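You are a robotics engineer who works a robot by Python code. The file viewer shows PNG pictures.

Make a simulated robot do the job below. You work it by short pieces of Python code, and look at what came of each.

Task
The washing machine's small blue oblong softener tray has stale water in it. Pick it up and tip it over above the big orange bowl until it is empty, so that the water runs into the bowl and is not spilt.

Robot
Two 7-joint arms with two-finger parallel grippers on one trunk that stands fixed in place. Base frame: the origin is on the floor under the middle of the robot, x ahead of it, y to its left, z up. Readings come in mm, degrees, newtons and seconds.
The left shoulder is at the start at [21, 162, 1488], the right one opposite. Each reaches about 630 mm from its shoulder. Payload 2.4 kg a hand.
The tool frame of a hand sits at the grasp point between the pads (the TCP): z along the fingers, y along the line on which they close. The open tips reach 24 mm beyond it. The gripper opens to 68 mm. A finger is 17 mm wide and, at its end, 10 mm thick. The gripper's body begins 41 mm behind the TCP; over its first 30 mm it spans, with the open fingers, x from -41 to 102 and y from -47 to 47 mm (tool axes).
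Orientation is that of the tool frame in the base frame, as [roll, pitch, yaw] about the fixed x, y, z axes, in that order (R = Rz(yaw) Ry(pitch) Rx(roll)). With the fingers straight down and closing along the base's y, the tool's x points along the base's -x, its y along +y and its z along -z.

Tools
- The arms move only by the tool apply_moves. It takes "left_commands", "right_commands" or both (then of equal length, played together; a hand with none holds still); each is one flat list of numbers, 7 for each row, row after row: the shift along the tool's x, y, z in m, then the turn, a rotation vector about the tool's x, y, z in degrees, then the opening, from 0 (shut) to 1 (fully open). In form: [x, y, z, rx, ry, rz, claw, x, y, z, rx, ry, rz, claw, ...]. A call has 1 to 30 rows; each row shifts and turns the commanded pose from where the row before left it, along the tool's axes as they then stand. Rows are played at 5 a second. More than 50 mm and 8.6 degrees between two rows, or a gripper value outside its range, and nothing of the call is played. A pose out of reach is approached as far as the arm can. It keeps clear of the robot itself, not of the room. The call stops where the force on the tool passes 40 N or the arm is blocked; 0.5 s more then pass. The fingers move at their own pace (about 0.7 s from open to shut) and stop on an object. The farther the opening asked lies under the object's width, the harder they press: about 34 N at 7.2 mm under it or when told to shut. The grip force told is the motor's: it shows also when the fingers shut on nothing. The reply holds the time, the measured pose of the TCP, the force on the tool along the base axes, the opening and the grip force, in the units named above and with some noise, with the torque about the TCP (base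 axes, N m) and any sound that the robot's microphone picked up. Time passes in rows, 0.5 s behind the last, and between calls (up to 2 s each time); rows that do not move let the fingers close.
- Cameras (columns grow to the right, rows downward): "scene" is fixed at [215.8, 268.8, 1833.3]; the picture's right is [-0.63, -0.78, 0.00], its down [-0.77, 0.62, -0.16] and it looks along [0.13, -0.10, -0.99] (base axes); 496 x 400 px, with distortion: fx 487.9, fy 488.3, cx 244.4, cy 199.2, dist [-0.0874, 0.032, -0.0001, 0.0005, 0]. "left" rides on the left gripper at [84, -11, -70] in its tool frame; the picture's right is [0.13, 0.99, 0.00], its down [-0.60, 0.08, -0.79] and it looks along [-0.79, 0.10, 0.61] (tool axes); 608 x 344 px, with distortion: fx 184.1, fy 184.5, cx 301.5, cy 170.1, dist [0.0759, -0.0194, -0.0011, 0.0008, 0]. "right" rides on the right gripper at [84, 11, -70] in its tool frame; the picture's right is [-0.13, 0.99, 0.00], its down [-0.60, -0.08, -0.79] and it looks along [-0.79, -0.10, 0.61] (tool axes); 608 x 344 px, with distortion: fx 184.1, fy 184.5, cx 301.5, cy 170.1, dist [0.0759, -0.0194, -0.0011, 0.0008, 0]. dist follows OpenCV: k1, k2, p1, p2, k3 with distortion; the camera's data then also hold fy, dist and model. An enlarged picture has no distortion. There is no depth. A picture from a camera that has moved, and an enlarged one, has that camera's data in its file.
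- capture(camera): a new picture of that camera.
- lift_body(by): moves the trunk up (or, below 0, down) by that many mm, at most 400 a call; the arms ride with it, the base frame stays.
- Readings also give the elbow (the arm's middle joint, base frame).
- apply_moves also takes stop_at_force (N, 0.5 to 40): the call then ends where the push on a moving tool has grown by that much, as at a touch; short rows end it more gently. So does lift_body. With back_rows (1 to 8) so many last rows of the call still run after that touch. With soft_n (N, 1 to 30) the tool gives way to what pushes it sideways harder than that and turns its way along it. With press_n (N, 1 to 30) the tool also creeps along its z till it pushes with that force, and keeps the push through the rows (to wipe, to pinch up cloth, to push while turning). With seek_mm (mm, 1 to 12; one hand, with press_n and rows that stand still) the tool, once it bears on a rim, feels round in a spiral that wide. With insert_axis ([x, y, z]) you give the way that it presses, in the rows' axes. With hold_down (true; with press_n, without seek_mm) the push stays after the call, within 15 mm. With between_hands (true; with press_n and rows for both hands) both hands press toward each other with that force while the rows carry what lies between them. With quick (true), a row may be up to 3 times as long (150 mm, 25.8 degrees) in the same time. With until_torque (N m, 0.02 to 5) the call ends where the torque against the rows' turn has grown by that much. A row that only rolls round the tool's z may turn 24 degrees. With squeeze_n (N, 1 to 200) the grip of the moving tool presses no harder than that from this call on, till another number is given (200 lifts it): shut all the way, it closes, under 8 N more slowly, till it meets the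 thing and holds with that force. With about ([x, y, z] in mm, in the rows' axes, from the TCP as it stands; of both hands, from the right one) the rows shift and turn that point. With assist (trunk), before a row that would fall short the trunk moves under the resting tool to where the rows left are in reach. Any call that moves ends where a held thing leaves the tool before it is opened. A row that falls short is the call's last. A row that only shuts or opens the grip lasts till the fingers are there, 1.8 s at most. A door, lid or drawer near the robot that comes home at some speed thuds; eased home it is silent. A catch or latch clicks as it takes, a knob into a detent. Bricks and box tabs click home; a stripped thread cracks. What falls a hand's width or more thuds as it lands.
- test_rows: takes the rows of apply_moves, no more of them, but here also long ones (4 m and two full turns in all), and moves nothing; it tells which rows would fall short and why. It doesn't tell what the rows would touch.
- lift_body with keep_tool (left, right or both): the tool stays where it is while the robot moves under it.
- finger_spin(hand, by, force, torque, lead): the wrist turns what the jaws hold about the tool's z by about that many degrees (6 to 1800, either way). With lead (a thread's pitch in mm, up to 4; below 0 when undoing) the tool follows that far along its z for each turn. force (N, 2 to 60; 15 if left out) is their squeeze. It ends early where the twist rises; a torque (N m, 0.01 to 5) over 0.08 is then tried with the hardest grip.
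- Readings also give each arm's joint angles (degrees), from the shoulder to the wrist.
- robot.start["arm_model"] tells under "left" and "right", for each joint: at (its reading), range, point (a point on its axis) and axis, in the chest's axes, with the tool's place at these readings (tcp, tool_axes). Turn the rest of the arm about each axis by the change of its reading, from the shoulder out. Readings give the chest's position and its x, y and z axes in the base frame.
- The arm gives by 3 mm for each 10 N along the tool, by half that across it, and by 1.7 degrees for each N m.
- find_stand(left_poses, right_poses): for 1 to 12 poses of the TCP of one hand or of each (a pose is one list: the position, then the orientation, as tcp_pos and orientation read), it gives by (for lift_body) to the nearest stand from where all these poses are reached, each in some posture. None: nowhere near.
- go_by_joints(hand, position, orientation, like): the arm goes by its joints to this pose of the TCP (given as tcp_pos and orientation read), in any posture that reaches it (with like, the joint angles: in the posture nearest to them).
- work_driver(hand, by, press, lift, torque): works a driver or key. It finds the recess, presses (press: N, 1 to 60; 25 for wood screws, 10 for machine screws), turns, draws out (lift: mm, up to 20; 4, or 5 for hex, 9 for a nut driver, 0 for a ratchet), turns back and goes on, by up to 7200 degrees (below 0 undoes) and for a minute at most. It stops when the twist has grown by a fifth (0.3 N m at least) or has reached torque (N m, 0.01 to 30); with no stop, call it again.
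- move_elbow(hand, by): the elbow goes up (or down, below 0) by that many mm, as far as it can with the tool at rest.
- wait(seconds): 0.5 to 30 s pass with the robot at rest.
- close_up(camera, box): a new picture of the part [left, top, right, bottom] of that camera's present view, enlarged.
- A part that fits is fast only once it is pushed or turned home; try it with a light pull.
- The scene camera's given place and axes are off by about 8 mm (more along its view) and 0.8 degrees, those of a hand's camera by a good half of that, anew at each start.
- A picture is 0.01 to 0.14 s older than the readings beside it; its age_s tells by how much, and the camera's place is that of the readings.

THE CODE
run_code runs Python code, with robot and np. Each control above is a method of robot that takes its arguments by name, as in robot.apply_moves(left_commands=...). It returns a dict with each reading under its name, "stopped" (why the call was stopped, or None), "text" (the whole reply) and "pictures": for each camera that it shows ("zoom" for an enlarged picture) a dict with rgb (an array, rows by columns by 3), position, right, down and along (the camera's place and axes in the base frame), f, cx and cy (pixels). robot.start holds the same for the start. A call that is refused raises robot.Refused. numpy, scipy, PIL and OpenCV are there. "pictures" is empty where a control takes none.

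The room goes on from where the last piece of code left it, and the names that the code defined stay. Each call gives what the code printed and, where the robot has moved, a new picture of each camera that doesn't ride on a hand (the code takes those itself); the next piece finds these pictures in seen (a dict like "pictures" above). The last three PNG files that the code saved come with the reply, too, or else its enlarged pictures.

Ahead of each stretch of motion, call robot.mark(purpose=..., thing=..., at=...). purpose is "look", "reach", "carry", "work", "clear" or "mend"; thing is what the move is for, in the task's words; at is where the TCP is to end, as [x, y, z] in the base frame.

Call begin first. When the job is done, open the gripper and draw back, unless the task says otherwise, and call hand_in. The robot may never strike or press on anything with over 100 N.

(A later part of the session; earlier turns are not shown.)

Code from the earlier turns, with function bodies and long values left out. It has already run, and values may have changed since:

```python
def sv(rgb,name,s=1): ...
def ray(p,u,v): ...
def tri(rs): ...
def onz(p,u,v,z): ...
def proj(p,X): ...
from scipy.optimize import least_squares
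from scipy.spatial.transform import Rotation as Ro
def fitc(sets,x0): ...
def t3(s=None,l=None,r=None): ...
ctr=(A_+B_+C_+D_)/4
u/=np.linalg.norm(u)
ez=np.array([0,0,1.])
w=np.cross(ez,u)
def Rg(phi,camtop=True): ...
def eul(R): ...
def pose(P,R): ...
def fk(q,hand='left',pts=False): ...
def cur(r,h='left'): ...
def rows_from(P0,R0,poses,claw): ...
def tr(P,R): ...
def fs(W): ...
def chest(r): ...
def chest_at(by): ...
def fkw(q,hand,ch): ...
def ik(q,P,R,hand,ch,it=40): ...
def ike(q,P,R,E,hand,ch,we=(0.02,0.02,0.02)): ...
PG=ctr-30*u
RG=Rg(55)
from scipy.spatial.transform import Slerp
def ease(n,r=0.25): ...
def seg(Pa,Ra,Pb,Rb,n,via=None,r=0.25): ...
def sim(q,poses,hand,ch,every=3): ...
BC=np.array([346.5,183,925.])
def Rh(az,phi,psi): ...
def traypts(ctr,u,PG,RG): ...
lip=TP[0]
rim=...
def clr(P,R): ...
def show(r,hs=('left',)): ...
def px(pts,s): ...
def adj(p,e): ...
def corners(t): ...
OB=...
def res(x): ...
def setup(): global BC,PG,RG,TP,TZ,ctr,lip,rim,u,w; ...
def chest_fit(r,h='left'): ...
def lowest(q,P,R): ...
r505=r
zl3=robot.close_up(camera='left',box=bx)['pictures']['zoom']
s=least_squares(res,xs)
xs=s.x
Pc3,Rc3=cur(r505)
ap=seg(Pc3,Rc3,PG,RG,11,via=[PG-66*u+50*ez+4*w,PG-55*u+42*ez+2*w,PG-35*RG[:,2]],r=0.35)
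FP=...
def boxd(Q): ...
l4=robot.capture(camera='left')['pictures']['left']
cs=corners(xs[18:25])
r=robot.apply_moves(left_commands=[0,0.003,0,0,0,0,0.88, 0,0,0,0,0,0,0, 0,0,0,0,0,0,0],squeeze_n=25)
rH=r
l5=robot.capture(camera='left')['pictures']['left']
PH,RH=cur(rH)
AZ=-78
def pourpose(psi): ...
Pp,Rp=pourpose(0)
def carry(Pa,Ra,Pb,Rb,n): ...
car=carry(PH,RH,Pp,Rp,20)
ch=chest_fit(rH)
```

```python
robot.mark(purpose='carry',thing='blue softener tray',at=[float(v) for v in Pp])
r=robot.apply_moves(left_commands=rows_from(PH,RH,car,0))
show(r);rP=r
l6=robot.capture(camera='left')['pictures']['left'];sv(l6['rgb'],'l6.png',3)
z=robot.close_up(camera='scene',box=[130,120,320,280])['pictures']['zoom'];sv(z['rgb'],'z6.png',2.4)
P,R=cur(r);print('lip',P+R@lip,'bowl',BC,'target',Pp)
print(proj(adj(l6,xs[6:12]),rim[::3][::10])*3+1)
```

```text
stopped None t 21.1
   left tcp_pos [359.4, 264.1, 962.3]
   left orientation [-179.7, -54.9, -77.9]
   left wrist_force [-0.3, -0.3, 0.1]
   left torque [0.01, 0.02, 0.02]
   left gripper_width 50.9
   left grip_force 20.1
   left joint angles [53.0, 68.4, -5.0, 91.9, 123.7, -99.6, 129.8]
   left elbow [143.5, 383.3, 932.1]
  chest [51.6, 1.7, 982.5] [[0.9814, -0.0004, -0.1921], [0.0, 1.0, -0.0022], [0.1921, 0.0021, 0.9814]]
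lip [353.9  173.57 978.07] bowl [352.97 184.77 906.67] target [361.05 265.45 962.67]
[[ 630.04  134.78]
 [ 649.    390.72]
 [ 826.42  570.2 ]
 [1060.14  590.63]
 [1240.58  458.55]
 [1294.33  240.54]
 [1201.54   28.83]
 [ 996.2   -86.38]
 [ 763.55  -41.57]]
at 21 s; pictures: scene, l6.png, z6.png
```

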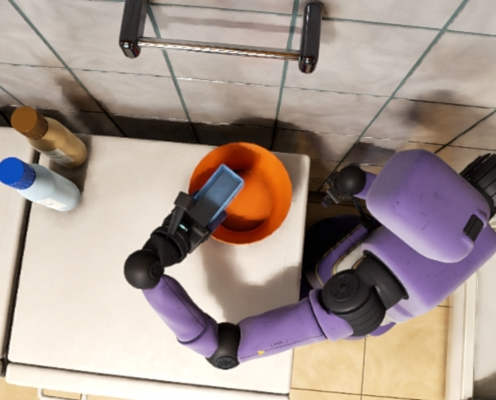

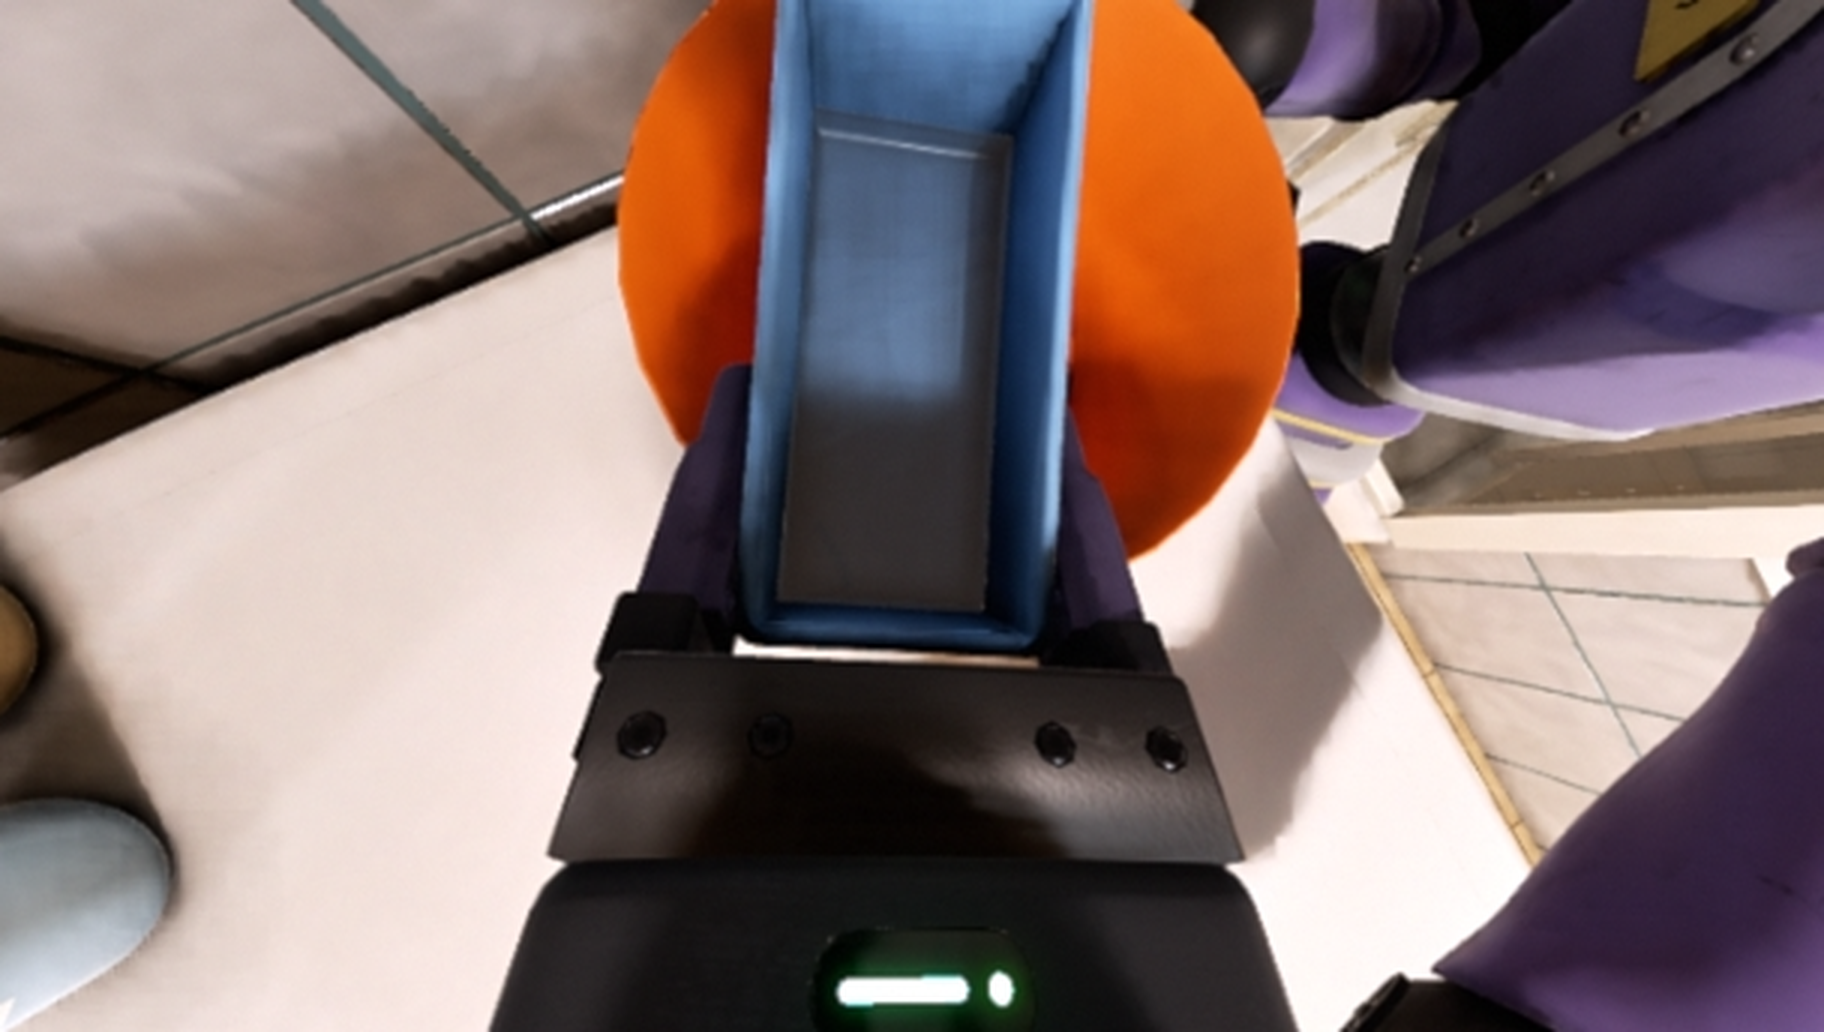

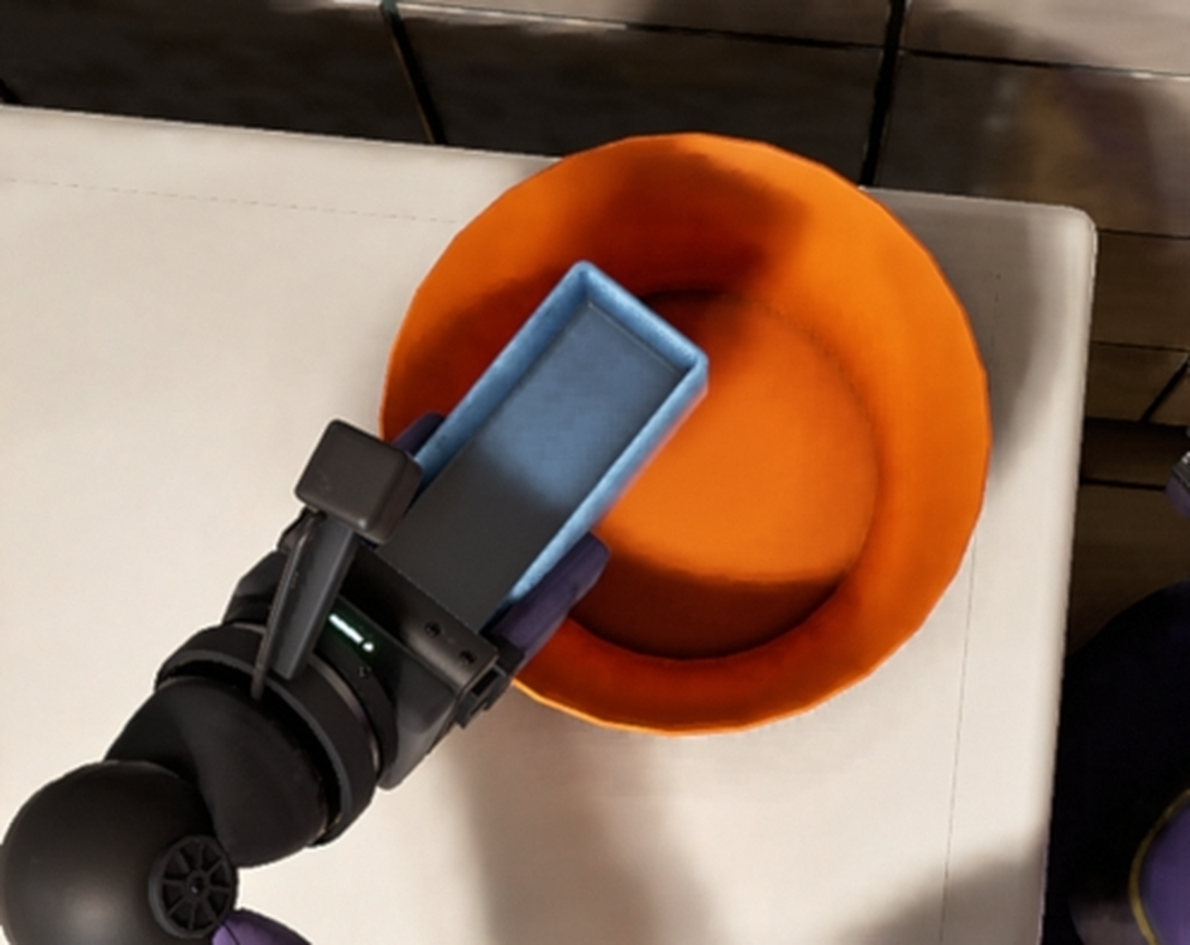

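```python
steps=[2,4,6,7,7,7,6.5,5.5,4.5,4,3.5]+[3]*19
psis=np.cumsum(steps);print(psis[-1])
pp=[pourpose(p) for p in psis]
rw=rows_from(Pp,Rp,pp,0)
t=robot.test_rows(left_commands=rw)['text'];print(t,[clr(*p) for p in pp[::3]])
if 'every row' in t:
    robot.mark(purpose='work',thing='pour the stale water from the blue softener tray into the orange bowl',at=[float(v) for v in pp[-1][0]])
    r=robot.apply_moves(left_commands=rw);show(r);print(r['text'][-300:])
    l7=robot.capture(camera='left')['pictures']['left'];sv(l7['rgb'],'l7.png',2.5)
    z=robot.close_up(camera='scene',box=[130,120,320,280])['pictures']['zoom'];sv(z['rgb'],'z7.png',2.4)
    P,R=cur(r);print('lip',P+R@lip,'tilt',np.degrees(np.arccos((R@RG.T@ez)[2])))
```

```text
114.0
every row is in reach [(25, 57, 951), (20, 51, 941), (23, 50, 939), (30, 53, 942), (36, 56, 947), (43, 57, 953), (48, 59, 960), (49, 62, 968), (49, 62, 967), (49, 61, 967)]
stopped None t 27.5
   left tcp_pos [395.3, 214.1, 997.3]
   left orientation [-122.2, 20.8, 179.5]
   left wrist_force [0.8, 0.0, 0.1]
   left torque [0.01, 0.01, 0.01]
   left gripper_width 50.5
   left grip_force 19.7
   left joint angles [68.5, 53.3, -9.6, 89.4, 115.5, -100.5, 27.0]
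   left elbow [204.0, 351.9, 925.0]
  chest [51.7, 1.4, 983.0] [[0.9814, -0.0004, -0.1918], [0.0, 1.0, -0.0019], [0.1918, 0.0018, 0.9814]]
36.4, 117.4, -1.7, -110.7, 35.9]
right_elbow: [57.8, -157.6, 741.3]
left joints allow a turn about the tool's z of: [200.0, -150.0]
trunk travel left (down, up): [-196.0, 654.0]
chest position: [51.7, 1.4, 983.0]
chest axes: [[0.9814, -0.0004, -0.1918], [0.0, 1.0, -0.0019], [0.1918, 0.0018, 0.9814]]
lip [355.13 174.9  924.32] tilt 90.2957359338367
at 29 s; pictures: scene, l7.png, z7.png
```

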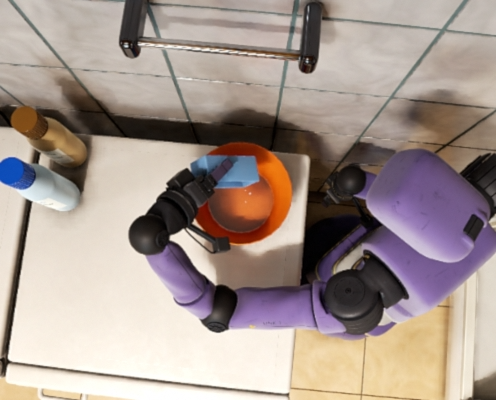

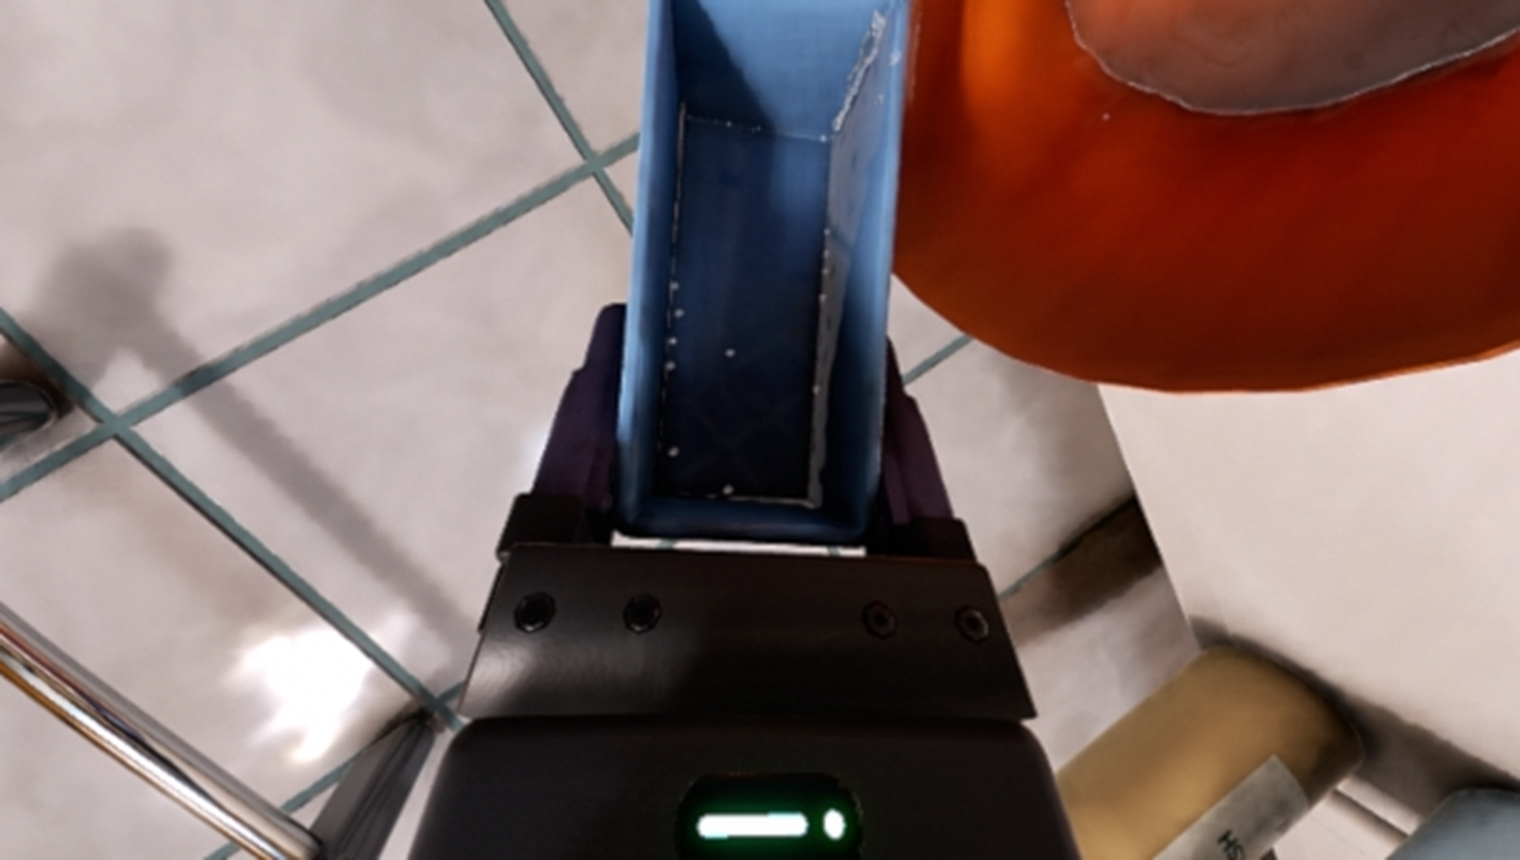

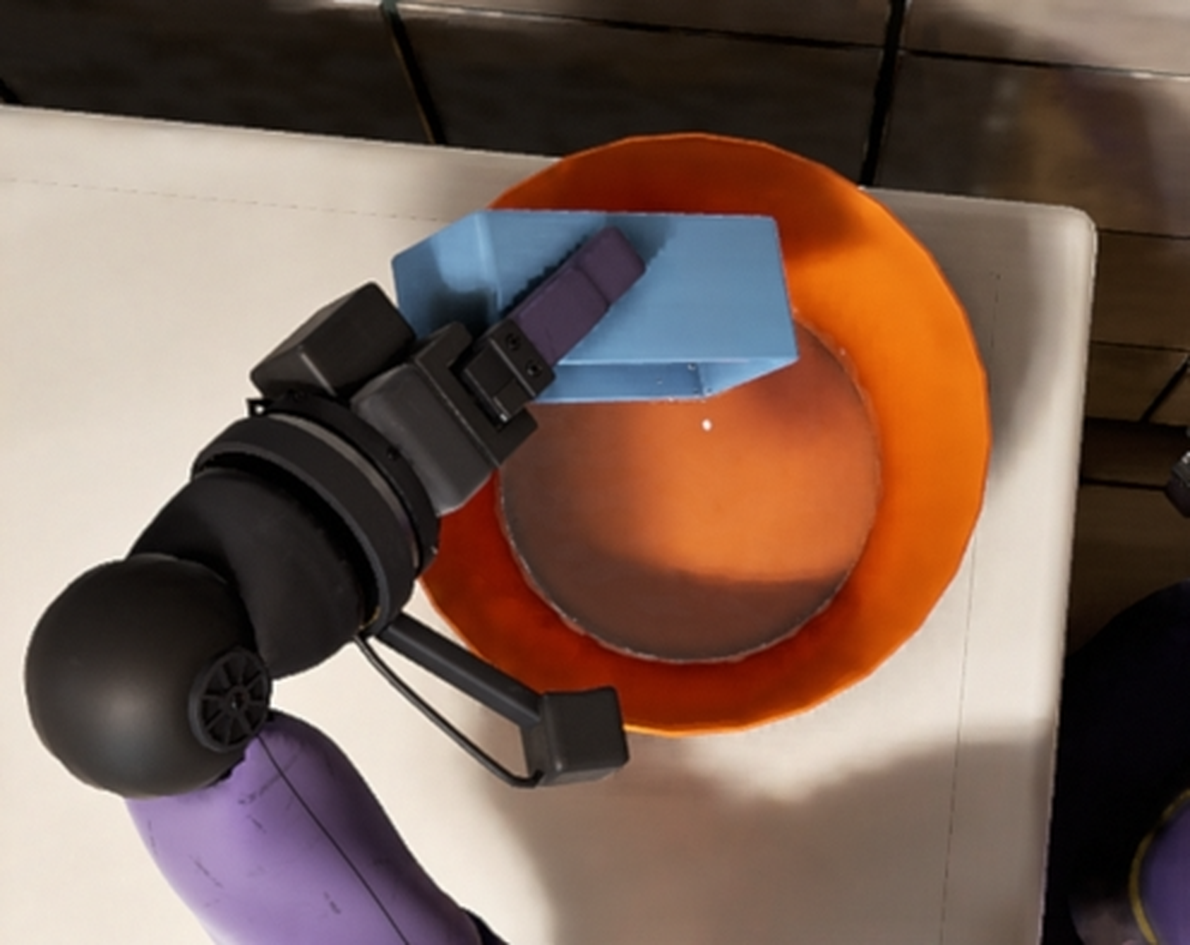

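```python
ps2=114+36*ease(9,0.3)
pp2=[pourpose(min(p,150)) for p in ps2]
rw=rows_from(*pp[-1],pp2+[pp2[-1]]*12,0)
t=robot.test_rows(left_commands=rw)['text'];print(t,[clr(*p) for p in pp2[::2]])
if 'every row' in t:
    robot.mark(purpose='work',thing='pour the stale water from the blue softener tray into the orange bowl',at=[float(v) for v in pp2[-1][0]])
    r=robot.apply_moves(left_commands=rw);show(r)
    l8=robot.capture(camera='left')['pictures']['left'];sv(l8['rgb'],'l8.png',2.5)
    z=robot.close_up(camera='left',box=[240,0,380,110])['pictures']['zoom'];sv(z['rgb'],'zl8.png',2.4)
    z=robot.close_up(camera='scene',box=[130,120,320,280])['pictures']['zoom'];sv(z['rgb'],'z8.png',2.4)
    P,R=cur(r);print('lip',P+R@lip,'tilt',np.degrees(np.arccos((R@RG.T@ez)[2])))
```

```text
every row is in reach [(51, 61, 966), (54, 59, 966), (59, 48, 954), (65, 38, 943), (69, 33, 938)]
stopped None t 36.6
   left tcp_pos [355.1, 213.2, 1011.7]
   left orientation [-122.8, 55.6, 164.2]
   left wrist_force [-0.7, 0.6, -0.2]
   left torque [-0.01, 0.0, -0.01]
   left gripper_width 50.5
   left grip_force 20.1
   left joint angles [53.0, 50.8, 11.1, 101.0, 121.8, -97.2, -1.8]
   left elbow [184.3, 353.8, 887.1]
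  chest [51.6, 1.4, 983.0] [[0.9815, -0.0004, -0.1917], [0.0, 1.0, -0.0019], [0.1917, 0.0018, 0.9815]]
lip [353.42 173.16 928.81] tilt 120.02328488912852
at 37 s; pictures: scene, l8.png, zl8.png, z8.png
```

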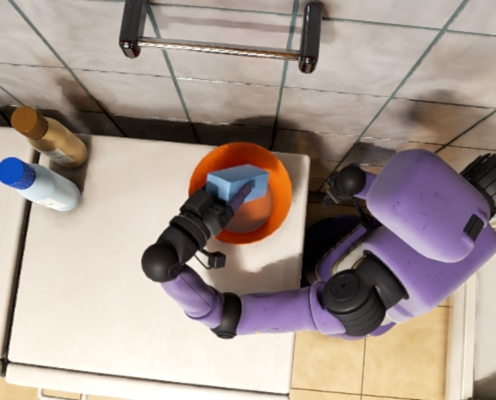

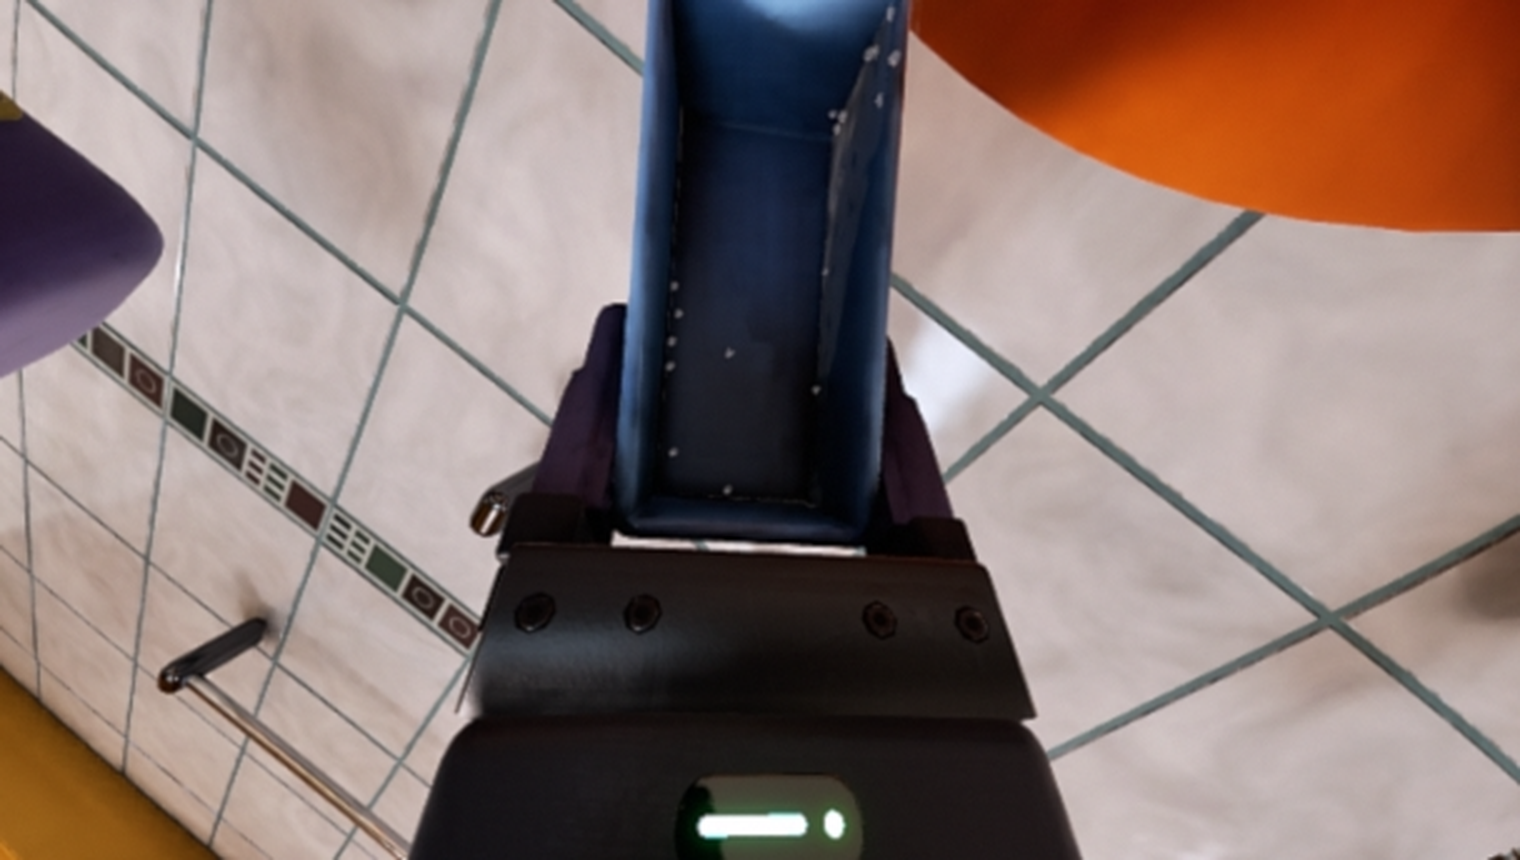

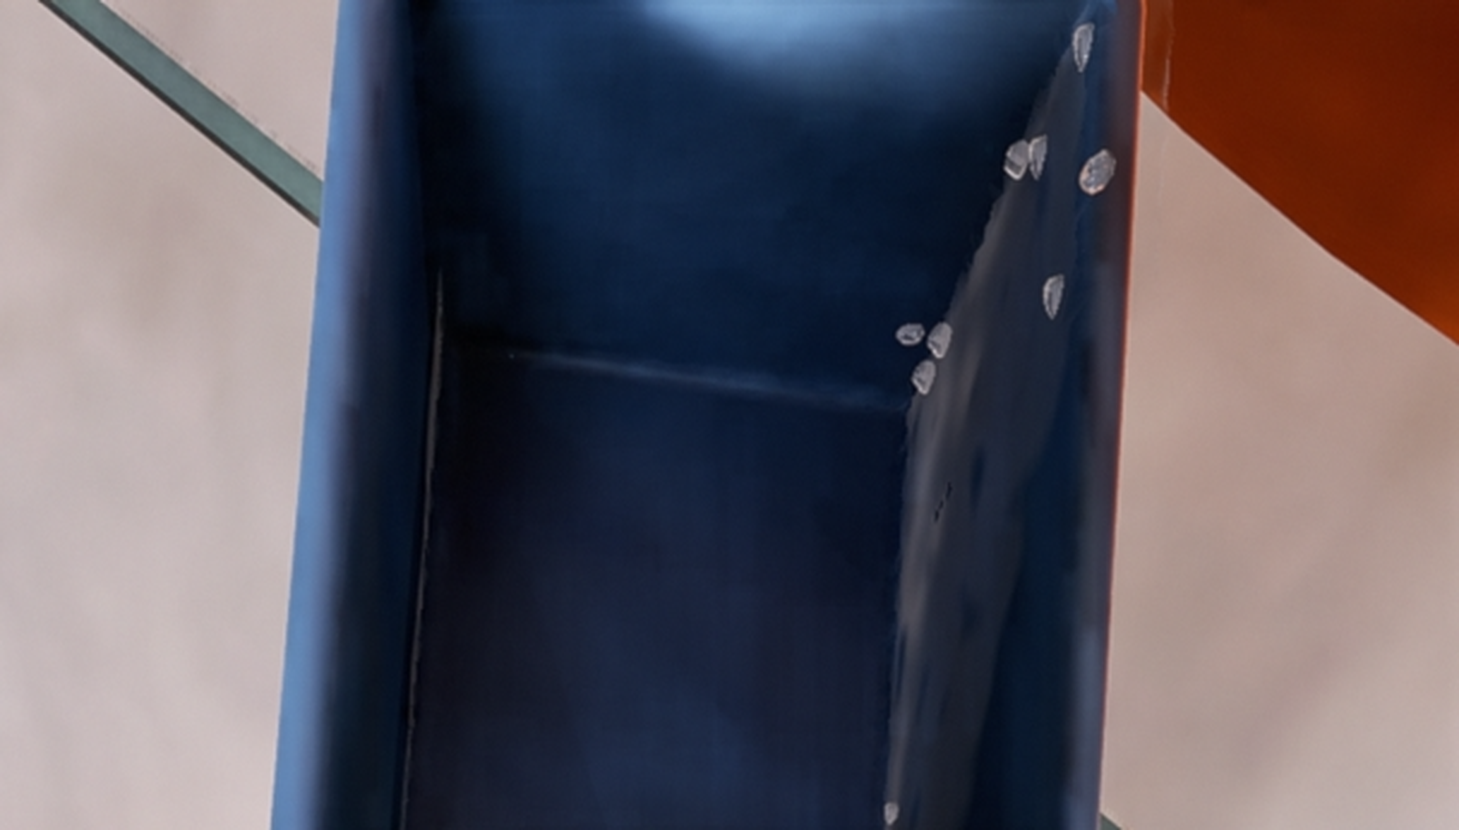

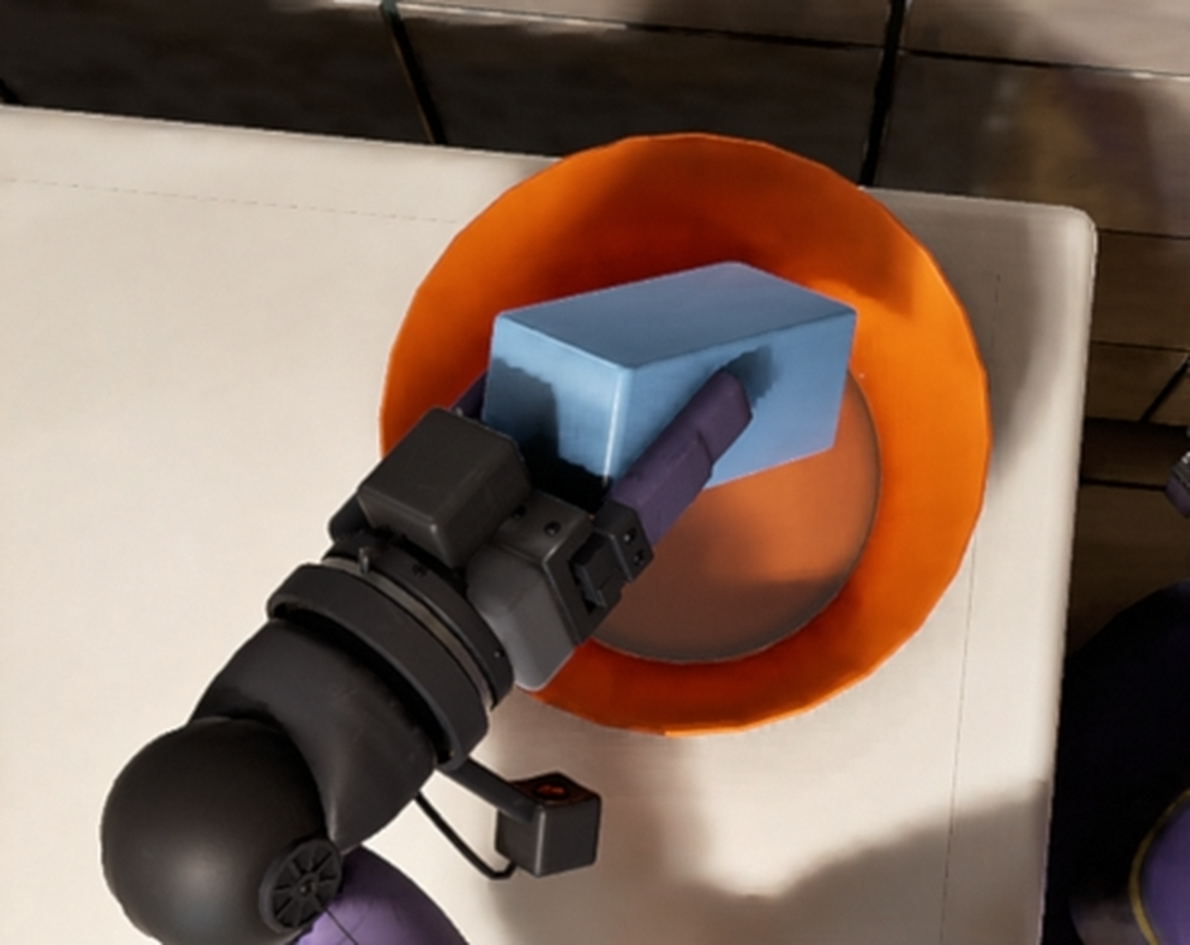

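```python
r=robot.wait(seconds=3);show(r)
z=robot.close_up(camera='left',box=[240,0,380,110])['pictures']['zoom'];sv(z['rgb'],'zl9.png',2.4)
# plan the way back: untip over the bowl, then flow into the carry
def resample(path,n,r=0.15,kr=2.2):
    d=[0]
    for (Pa,Ra),(Pb,Rb) in zip(path,path[1:]):
        d.append(d[-1]+np.hypot(np.linalg.norm(Pb-Pa),kr*np.degrees(Ro.from_matrix(Ra.T@Rb).magnitude()))+1e-6)
    d=np.array(d)/d[-1];sl=Slerp(d,Ro.from_matrix([p[1] for p in path]));Ps=np.array([p[0] for p in path])
    return [(np.array([np.interp(s,d,Ps[:,k]) for k in range(3)]),sl(min(s,1.)).as_matrix()) for s in ease(n,r)]
Pe,Re=pp2[-1];Pab=PH+[0,0,9]
sm=lambda t:(lambda c:c*c*(3-2*c))(np.clip(t,0,1))
path=[]
for t in np.linspace(0,1,200):
    a=sm(t/0.62);b=sm((t-0.42)/0.46);c=sm((t-0.68)/0.32)
    R=Rh(AZ+(xs[21]-AZ)*b,72+(55-72)*a,150*(1-a))
    Pm=Pe+(np.array([385,255,975.])-Pe)*a+np.array([22,0,0])*np.sin(np.pi*a)
    P=Pm.copy();P[:2]+=(Pab[:2]-[385,255])*b;P[2]+=(Pab[2]-975)*c
    path.append((P,R))
back=resample(path,30,0.12,2.6)
rw=rows_from(Pe,Re,back,0);m=np.array(rw).reshape(-1,7)
print(np.linalg.norm(m[:,:3],axis=1)*1000,np.linalg.norm(m[:,3:6],axis=1))
for P,R in back:print(P.round(),clr(P,R),'lip off',round(np.linalg.norm((P+R@lip-BC)[:2])),'tilt',round(np.degrees(np.arccos(min(1,(R@RG.T@ez)[2])))))
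ch=chest_fit(r);sim(r['left_joint angles'],back,'left',ch)
print(robot.test_rows(left_commands=rw)['text'])
```

```text
stopped None t 39.6
   left tcp_pos [355.1, 213.2, 1011.7]
   left orientation [-122.8, 55.6, 164.2]
   left wrist_force [0.4, 0.9, 0.2]
   left torque [0.01, 0.05, -0.01]
   left gripper_width 50.5
   left grip_force 20.3
   left joint angles [53.0, 50.8, 11.1, 101.0, 121.8, -97.2, -1.8]
   left elbow [184.3, 353.8, 887.1]
  chest [51.6, 1.4, 983.0] [[0.9815, -0.0004, -0.1917], [0.0, 1.0, -0.0019], [0.1917, 0.0018, 0.9815]]
[ 1.4   3.93  5.66  6.2   5.93  5.58  5.16  4.7   4.24  3.82  3.51  3.34
  3.33  3.44  3.9   5.95  8.66 11.61 14.72 17.99 20.41 20.62 20.63 21.41
 22.19 22.83 23.28 20.9  14.34  5.1 ] [1.89 5.31 7.74 8.73 8.77 8.8  8.84 8.88 8.91 8.94 8.96 8.97 8.97 8.96
 8.93 8.76 8.42 7.87 7.05 5.8  4.51 4.38 4.25 3.7  2.98 2.15 1.02 0.02
 0.   0.  ]
[ 358.  215. 1013.] (69, 34, 939) lip off 10 tilt 119
[ 362.  217. 1012.] (68, 39, 943) lip off 9 tilt 116
[ 367.  219. 1010.] (67, 46, 950) lip off 10 tilt 111
[ 372.  221. 1008.] (67, 55, 959) lip off 12 tilt 105
[ 377.  223. 1005.] (67, 58, 964) lip off 14 tilt 98
[ 381.  226. 1003.] (68, 59, 966) lip off 17 tilt 91
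[ 385.  228. 1001.] (69, 62, 968) lip off 19 tilt 84
[389. 230. 999.] (70, 66, 972) lip off 20 tilt 77
[391. 233. 996.] (64, 66, 967) lip off 21 tilt 70
[393. 235. 994.] (58, 62, 962) lip off 21 tilt 62
[394. 238. 992.] (52, 58, 958) lip off 21 tilt 55
[395. 240. 989.] (47, 55, 955) lip off 21 tilt 47
[395. 242. 987.] (43, 53, 953) lip off 21 tilt 40
[394. 245. 985.] (41, 52, 953) lip off 22 tilt 32
[393. 248. 983.] (39, 53, 954) lip off 22 tilt 25
[395. 253. 980.] (38, 55, 956) lip off 25 tilt 18
[400. 260. 979.] (37, 58, 959) lip off 34 tilt 12
[408. 269. 977.] (38, 62, 961) lip off 49 tilt 6
[418. 279. 976.] (41, 66, 963) lip off 70 tilt 2
[432. 291. 975.] (39, 70, 965) lip off 94 tilt 0
[448. 304. 975.] (43, 76, 965) lip off 119 tilt 0
[464. 316. 975.] (59, 83, 965) lip off 145 tilt 0
[480. 328. 970.] (78, 88, 960) lip off 171 tilt 0
[494. 339. 957.] (92, 89, 947) lip off 193 tilt 0
[505. 348. 940.] (101, 91, 930) lip off 212 tilt 0
[513. 354. 920.] (111, 95, 910) lip off 225 tilt 0
[516. 357. 897.] (114, 94, 887) lip off 231 tilt 0
[516. 357. 876.] (115, 93, 866) lip off 231 tilt 0
[516. 357. 862.] (117, 91, 852) lip off 231 tilt 0
[516. 357. 857.] (119, 91, 847) lip off 231 tilt 0
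0 [ 358.22  215.29 1013.18] q [ 54.5   51.25   9.59  99.26 122.04 -97.61  -0.42] err 0.0 elbow [190.87 353.96 888.56] b 111
3 [ 371.8   221.09 1007.6 ] q [ 57.94  54.67   2.32  94.42 122.66 -96.81  16.35] err 0.0 elbow [189.69 360.43 902.18] b 117
6 [ 385.29  228.13 1000.84] q [ 62.94  57.55  -6.29  89.15 123.04 -96.68  37.71] err 0.0 elbow [190.35 365.   916.81] b 120
9 [393.24 235.25 993.99] q [ 67.32  59.82 -13.6   85.42 123.32 -97.    60.54] err 0.0 elbow [189.92 368.37 928.48] b 122
12 [394.55 242.41 987.1 ] q [ 70.25  62.46 -19.42  83.85 124.   -97.13  84.53] err 0.0 elbow [185.6  372.75 937.65] b 128
15 [395.4  253.12 980.47] q [ 72.57  65.34 -24.34  82.79 124.09 -96.79 108.22] err 0.0 elbow [179.04 377.55 945.71] b 136
18 [418.03 279.18 975.76] q [ 77.49  65.14 -28.97  75.6  118.86 -96.05 125.4 ] err 0.0 elbow [183.18 376.37 953.22] b 133
21 [463.97 316.19 974.98] q [ 86.1   59.65 -32.88  59.98 107.69 -94.06 127.26] err 0.0 elbow [205.54 363.92 963.99] b 108
24 [504.62 347.7  940.27] q [ 87.26  54.93 -35.26  46.25 100.52 -86.08 122.46] err 0.0 elbow [221.86 351.75 962.19] b 88
27 [516.5  356.9  876.14] q [ 77.78  53.58 -34.09  42.97 102.09 -77.7  115.98] err 0.0 elbow [221.24 348.43 936.3 ] b 86
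29 [516.5 356.9 856.7] q [ 74.76  53.12 -33.54  42.34 103.07 -75.88 113.6 ] err 0.0 elbow [220.12 347.33 928.01] b 86
every row is in reach
at 40 s; pictures: scene, zl9.png
```

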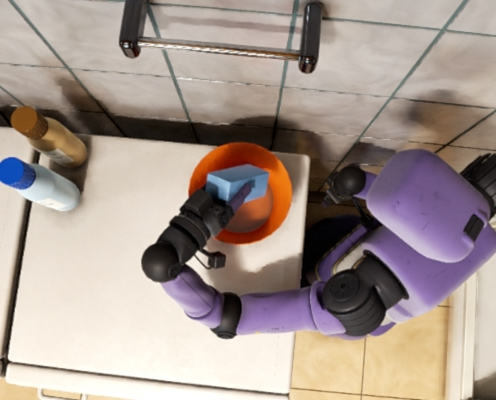

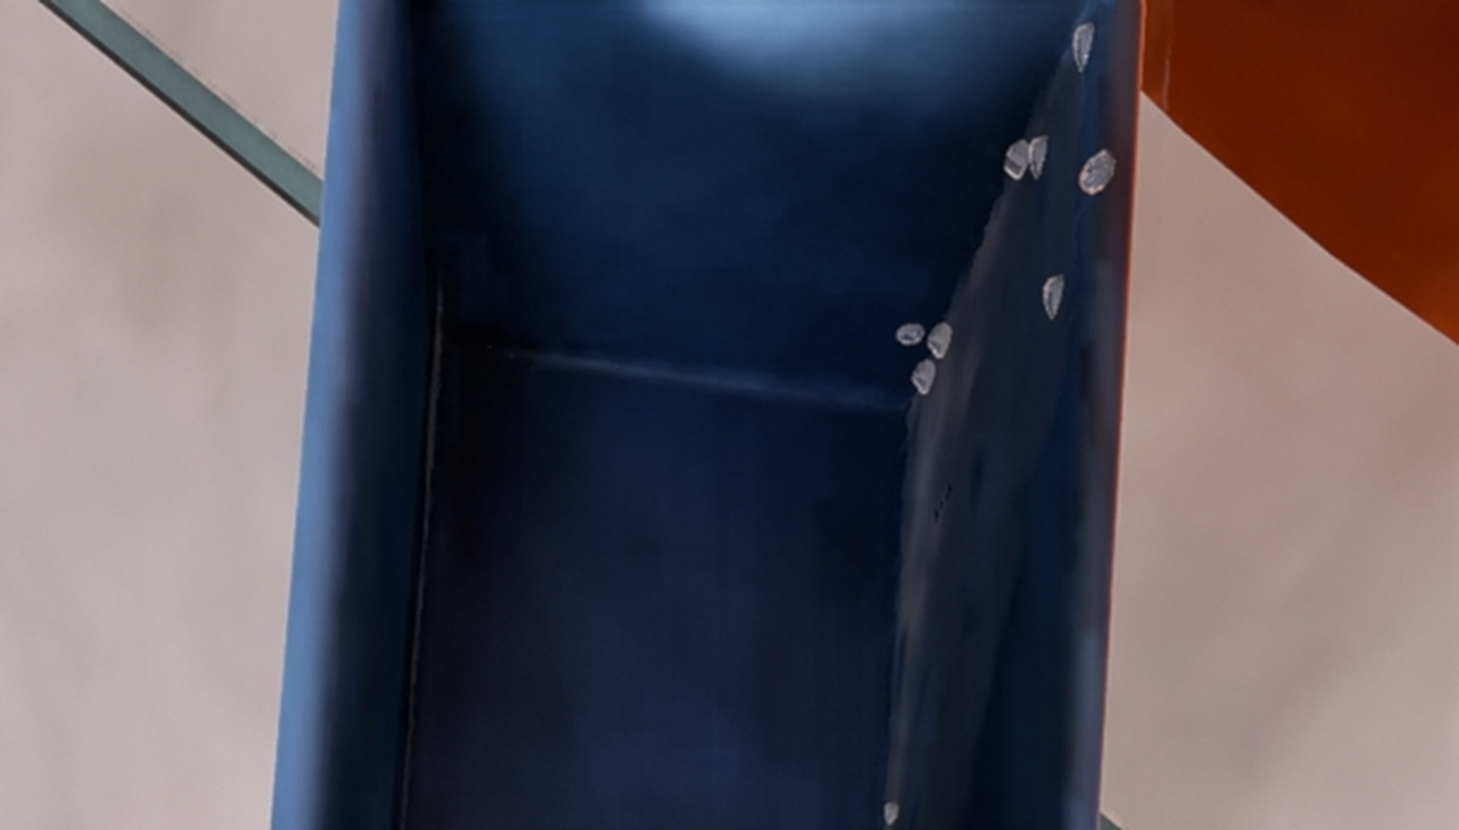

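```python
back=resample(path,30,0.12,3.3)
rw=rows_from(Pe,Re,back,0);m=np.array(rw).reshape(-1,7);print(np.linalg.norm(m[:,3:6],axis=1).max())
robot.mark(purpose='carry',thing='blue softener tray',at=[float(v) for v in PH])
r=robot.apply_moves(left_commands=rw);show(r)
P,R=cur(r)
if r['stopped'] is None and np.linalg.norm(P-Pab)<6:
    dz=P[2]-PH[2]+1.5
    dn=[(P-[0,0,dz*s],R) for s in (0.35,0.65,0.85,1)]
    r=robot.apply_moves(left_commands=rows_from(P,R,dn,0),stop_at_force=3);show(r)
l10=robot.capture(camera='left')['pictures']['left'];sv(l10['rgb'],'l10.png',3)
```

```text
8.350275843744903
stopped None t 46.7
   left tcp_pos [513.7, 357.8, 858.1]
   left orientation [-179.5, -55.2, -42.9]
   left wrist_force [1.0, -0.6, -0.2]
   left torque [-0.02, 0.01, -0.02]
   left gripper_width 50.5
   left grip_force 20.1
   left joint angles [72.4, 53.2, -29.3, 44.8, 100.7, -76.2, 114.6]
   left elbow [213.0, 343.2, 928.3]
  chest [52.1, 1.8, 983.0] [[0.9814, -0.0004, -0.1922], [0.0, 1.0, -0.0022], [0.1922, 0.0021, 0.9814]]
stopped stopped in row 4 (left hand): the force on the tool changed by as much as was asked; the commanded pose now lies on the row's line, as far along as the tool got t 48.2
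   left tcp_pos [513.6, 357.3, 847.0]
   left orientation [-179.6, -55.2, -42.7]
   left wrist_force [0.0, -0.7, 2.3]
   left torque [-0.02, 0.02, -0.01]
   left gripper_width 50.5
   left grip_force 19.9
   left joint angles [71.0, 52.7, -28.9, 43.8, 100.9, -75.4, 113.1]
   left elbow [212.7, 347.5, 924.0]
  chest [51.9, 1.6, 983.0] [[0.9814, -0.0004, -0.1921], [0.0, 1.0, -0.002], [0.1921, 0.002, 0.9814]]
at 48 s; pictures: scene, l10.png
```

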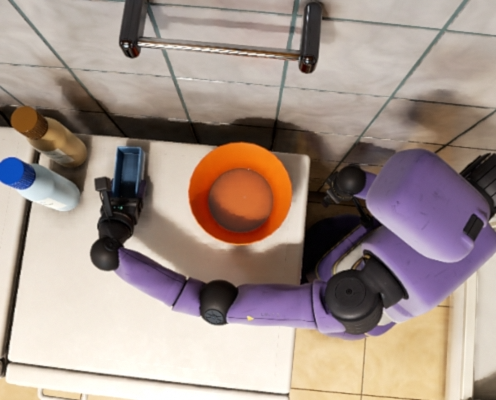

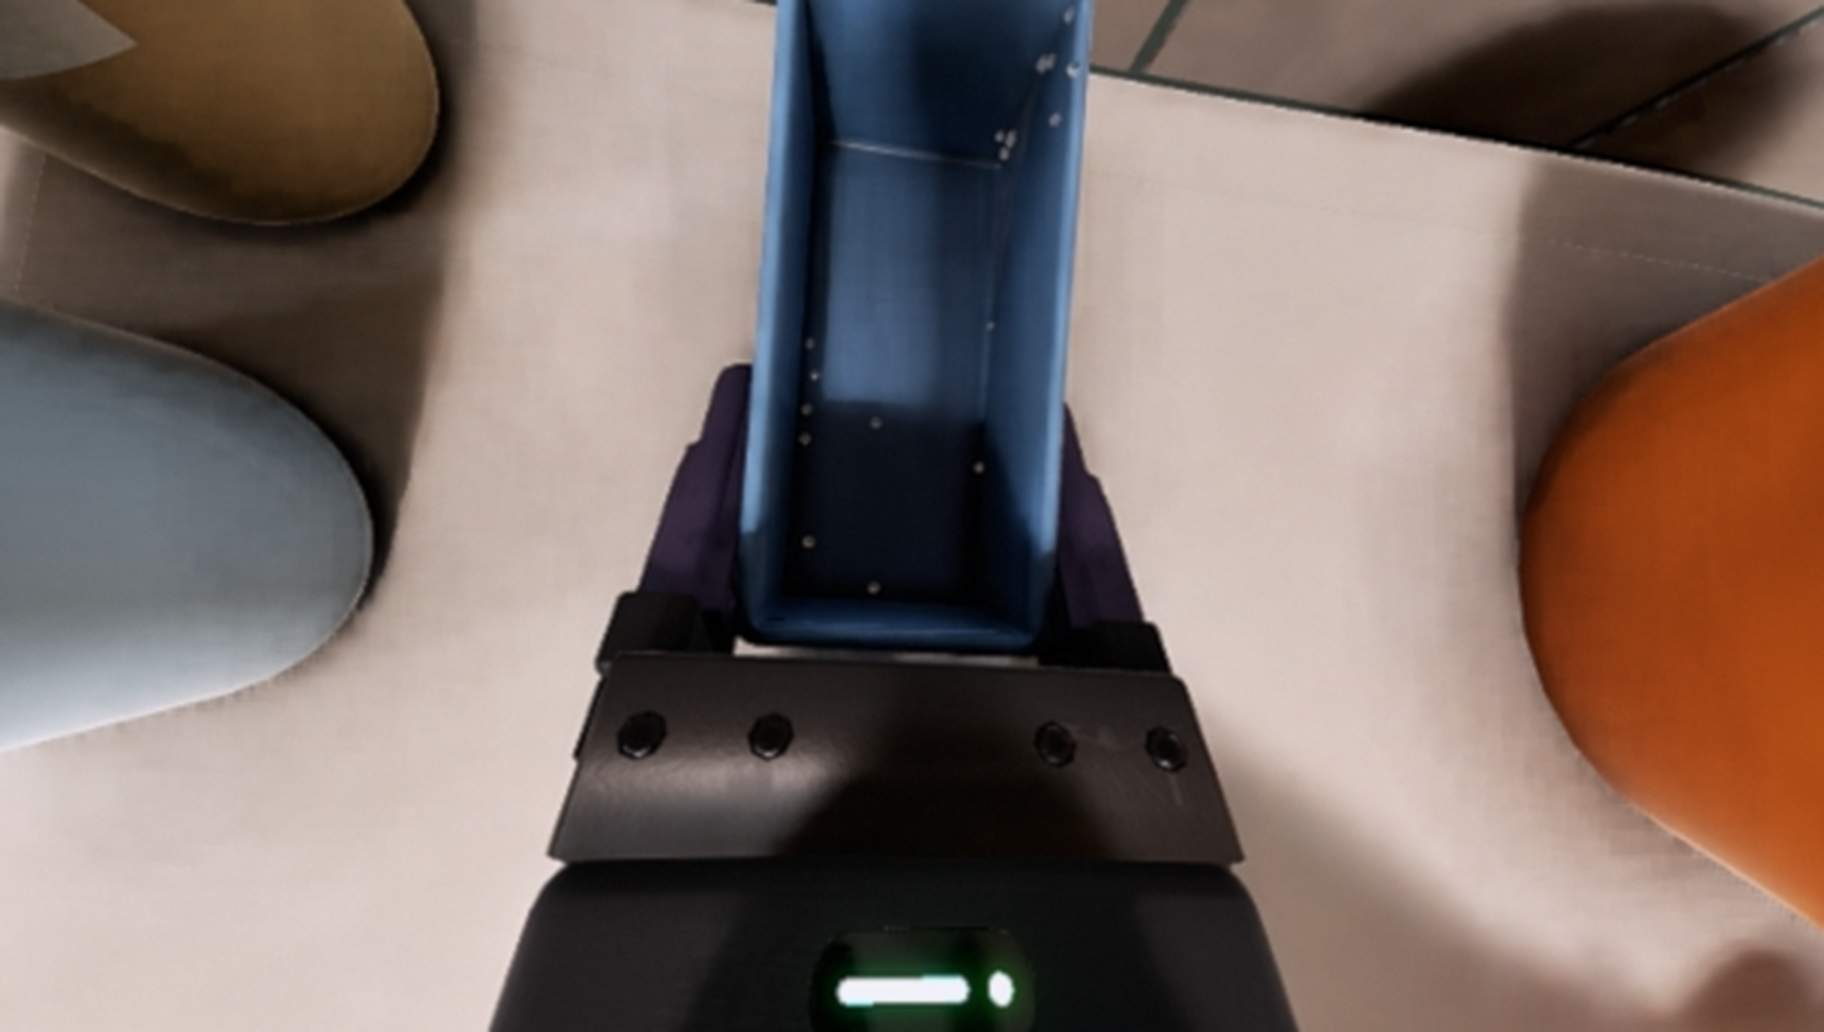

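```python
P,R=cur(r);Pend=P-70*u-30*w+105*ez
out=seg(P,R,Pend,R,8,via=[P-35*u+35*ez,P-52*u+62*ez-3*w],r=0.35)
rw=[0,0,0,0,0,0,1]+rows_from(P,R,out,1)
t=robot.test_rows(left_commands=rw)['text'];print(t,[round(boxd(p+FP@R.T),1) for p,_ in out])
if 'every row' in t:
    robot.mark(purpose='clear',thing='blue softener tray',at=[float(v) for v in Pend])
    r=robot.apply_moves(left_commands=rw);show(r,('left','right'))
    l11=robot.capture(camera='left')['pictures']['left'];sv(l11['rgb'],'l11.png',2.5)
    z=robot.close_up(camera='scene',box=[90,120,320,280])['pictures']['zoom'];sv(z['rgb'],'z11.png',2.4)
    z=robot.close_up(camera='scene',box=[88,135,168,215])['pictures']['zoom'];sv(z['rgb'],'z12.png',2)
```

```text
every row is in reach [np.float64(7.4), np.float64(7.0), np.float64(5.7), np.float64(13.5), np.float64(32.6), np.float64(52.8), np.float64(69.0), np.float64(75.4)]
stopped None t 51.3
   left tcp_pos [443.6, 382.9, 952.4]
   left orientation [-179.9, -55.2, -42.6]
   left wrist_force [-0.6, -0.4, 0.4]
   left torque [0.02, 0.01, 0.01]
   left gripper_width 67.5
   left grip_force 0.0
   left joint angles [70.8, 69.7, -22.4, 63.7, 107.1, -86.3, 128.8]
   left elbow [156.8, 381.6, 953.4]
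   right tcp_pos [237.4, -29.2, 625.8]
   right orientation [-179.9, -0.3, -180.0]
   right wrist_force [-0.2, -0.1, -0.6]
   right torque [0.02, -0.01, -0.02]
   right gripper_width 67.9
   right grip_force 0.0
   right joint angles [4.4, 2.9, -36.3, 117.4, -1.6, -110.6, 35.9]
   right elbow [60.0, -158.1, 738.7]
  chest [51.6, 2.0, 983.0] [[0.9814, -0.0005, -0.1918], [0.0, 1.0, -0.0024], [0.1918, 0.0024, 0.9814]]
at 51 s; pictures: scene, l11.png, z11.png, z12.png
```

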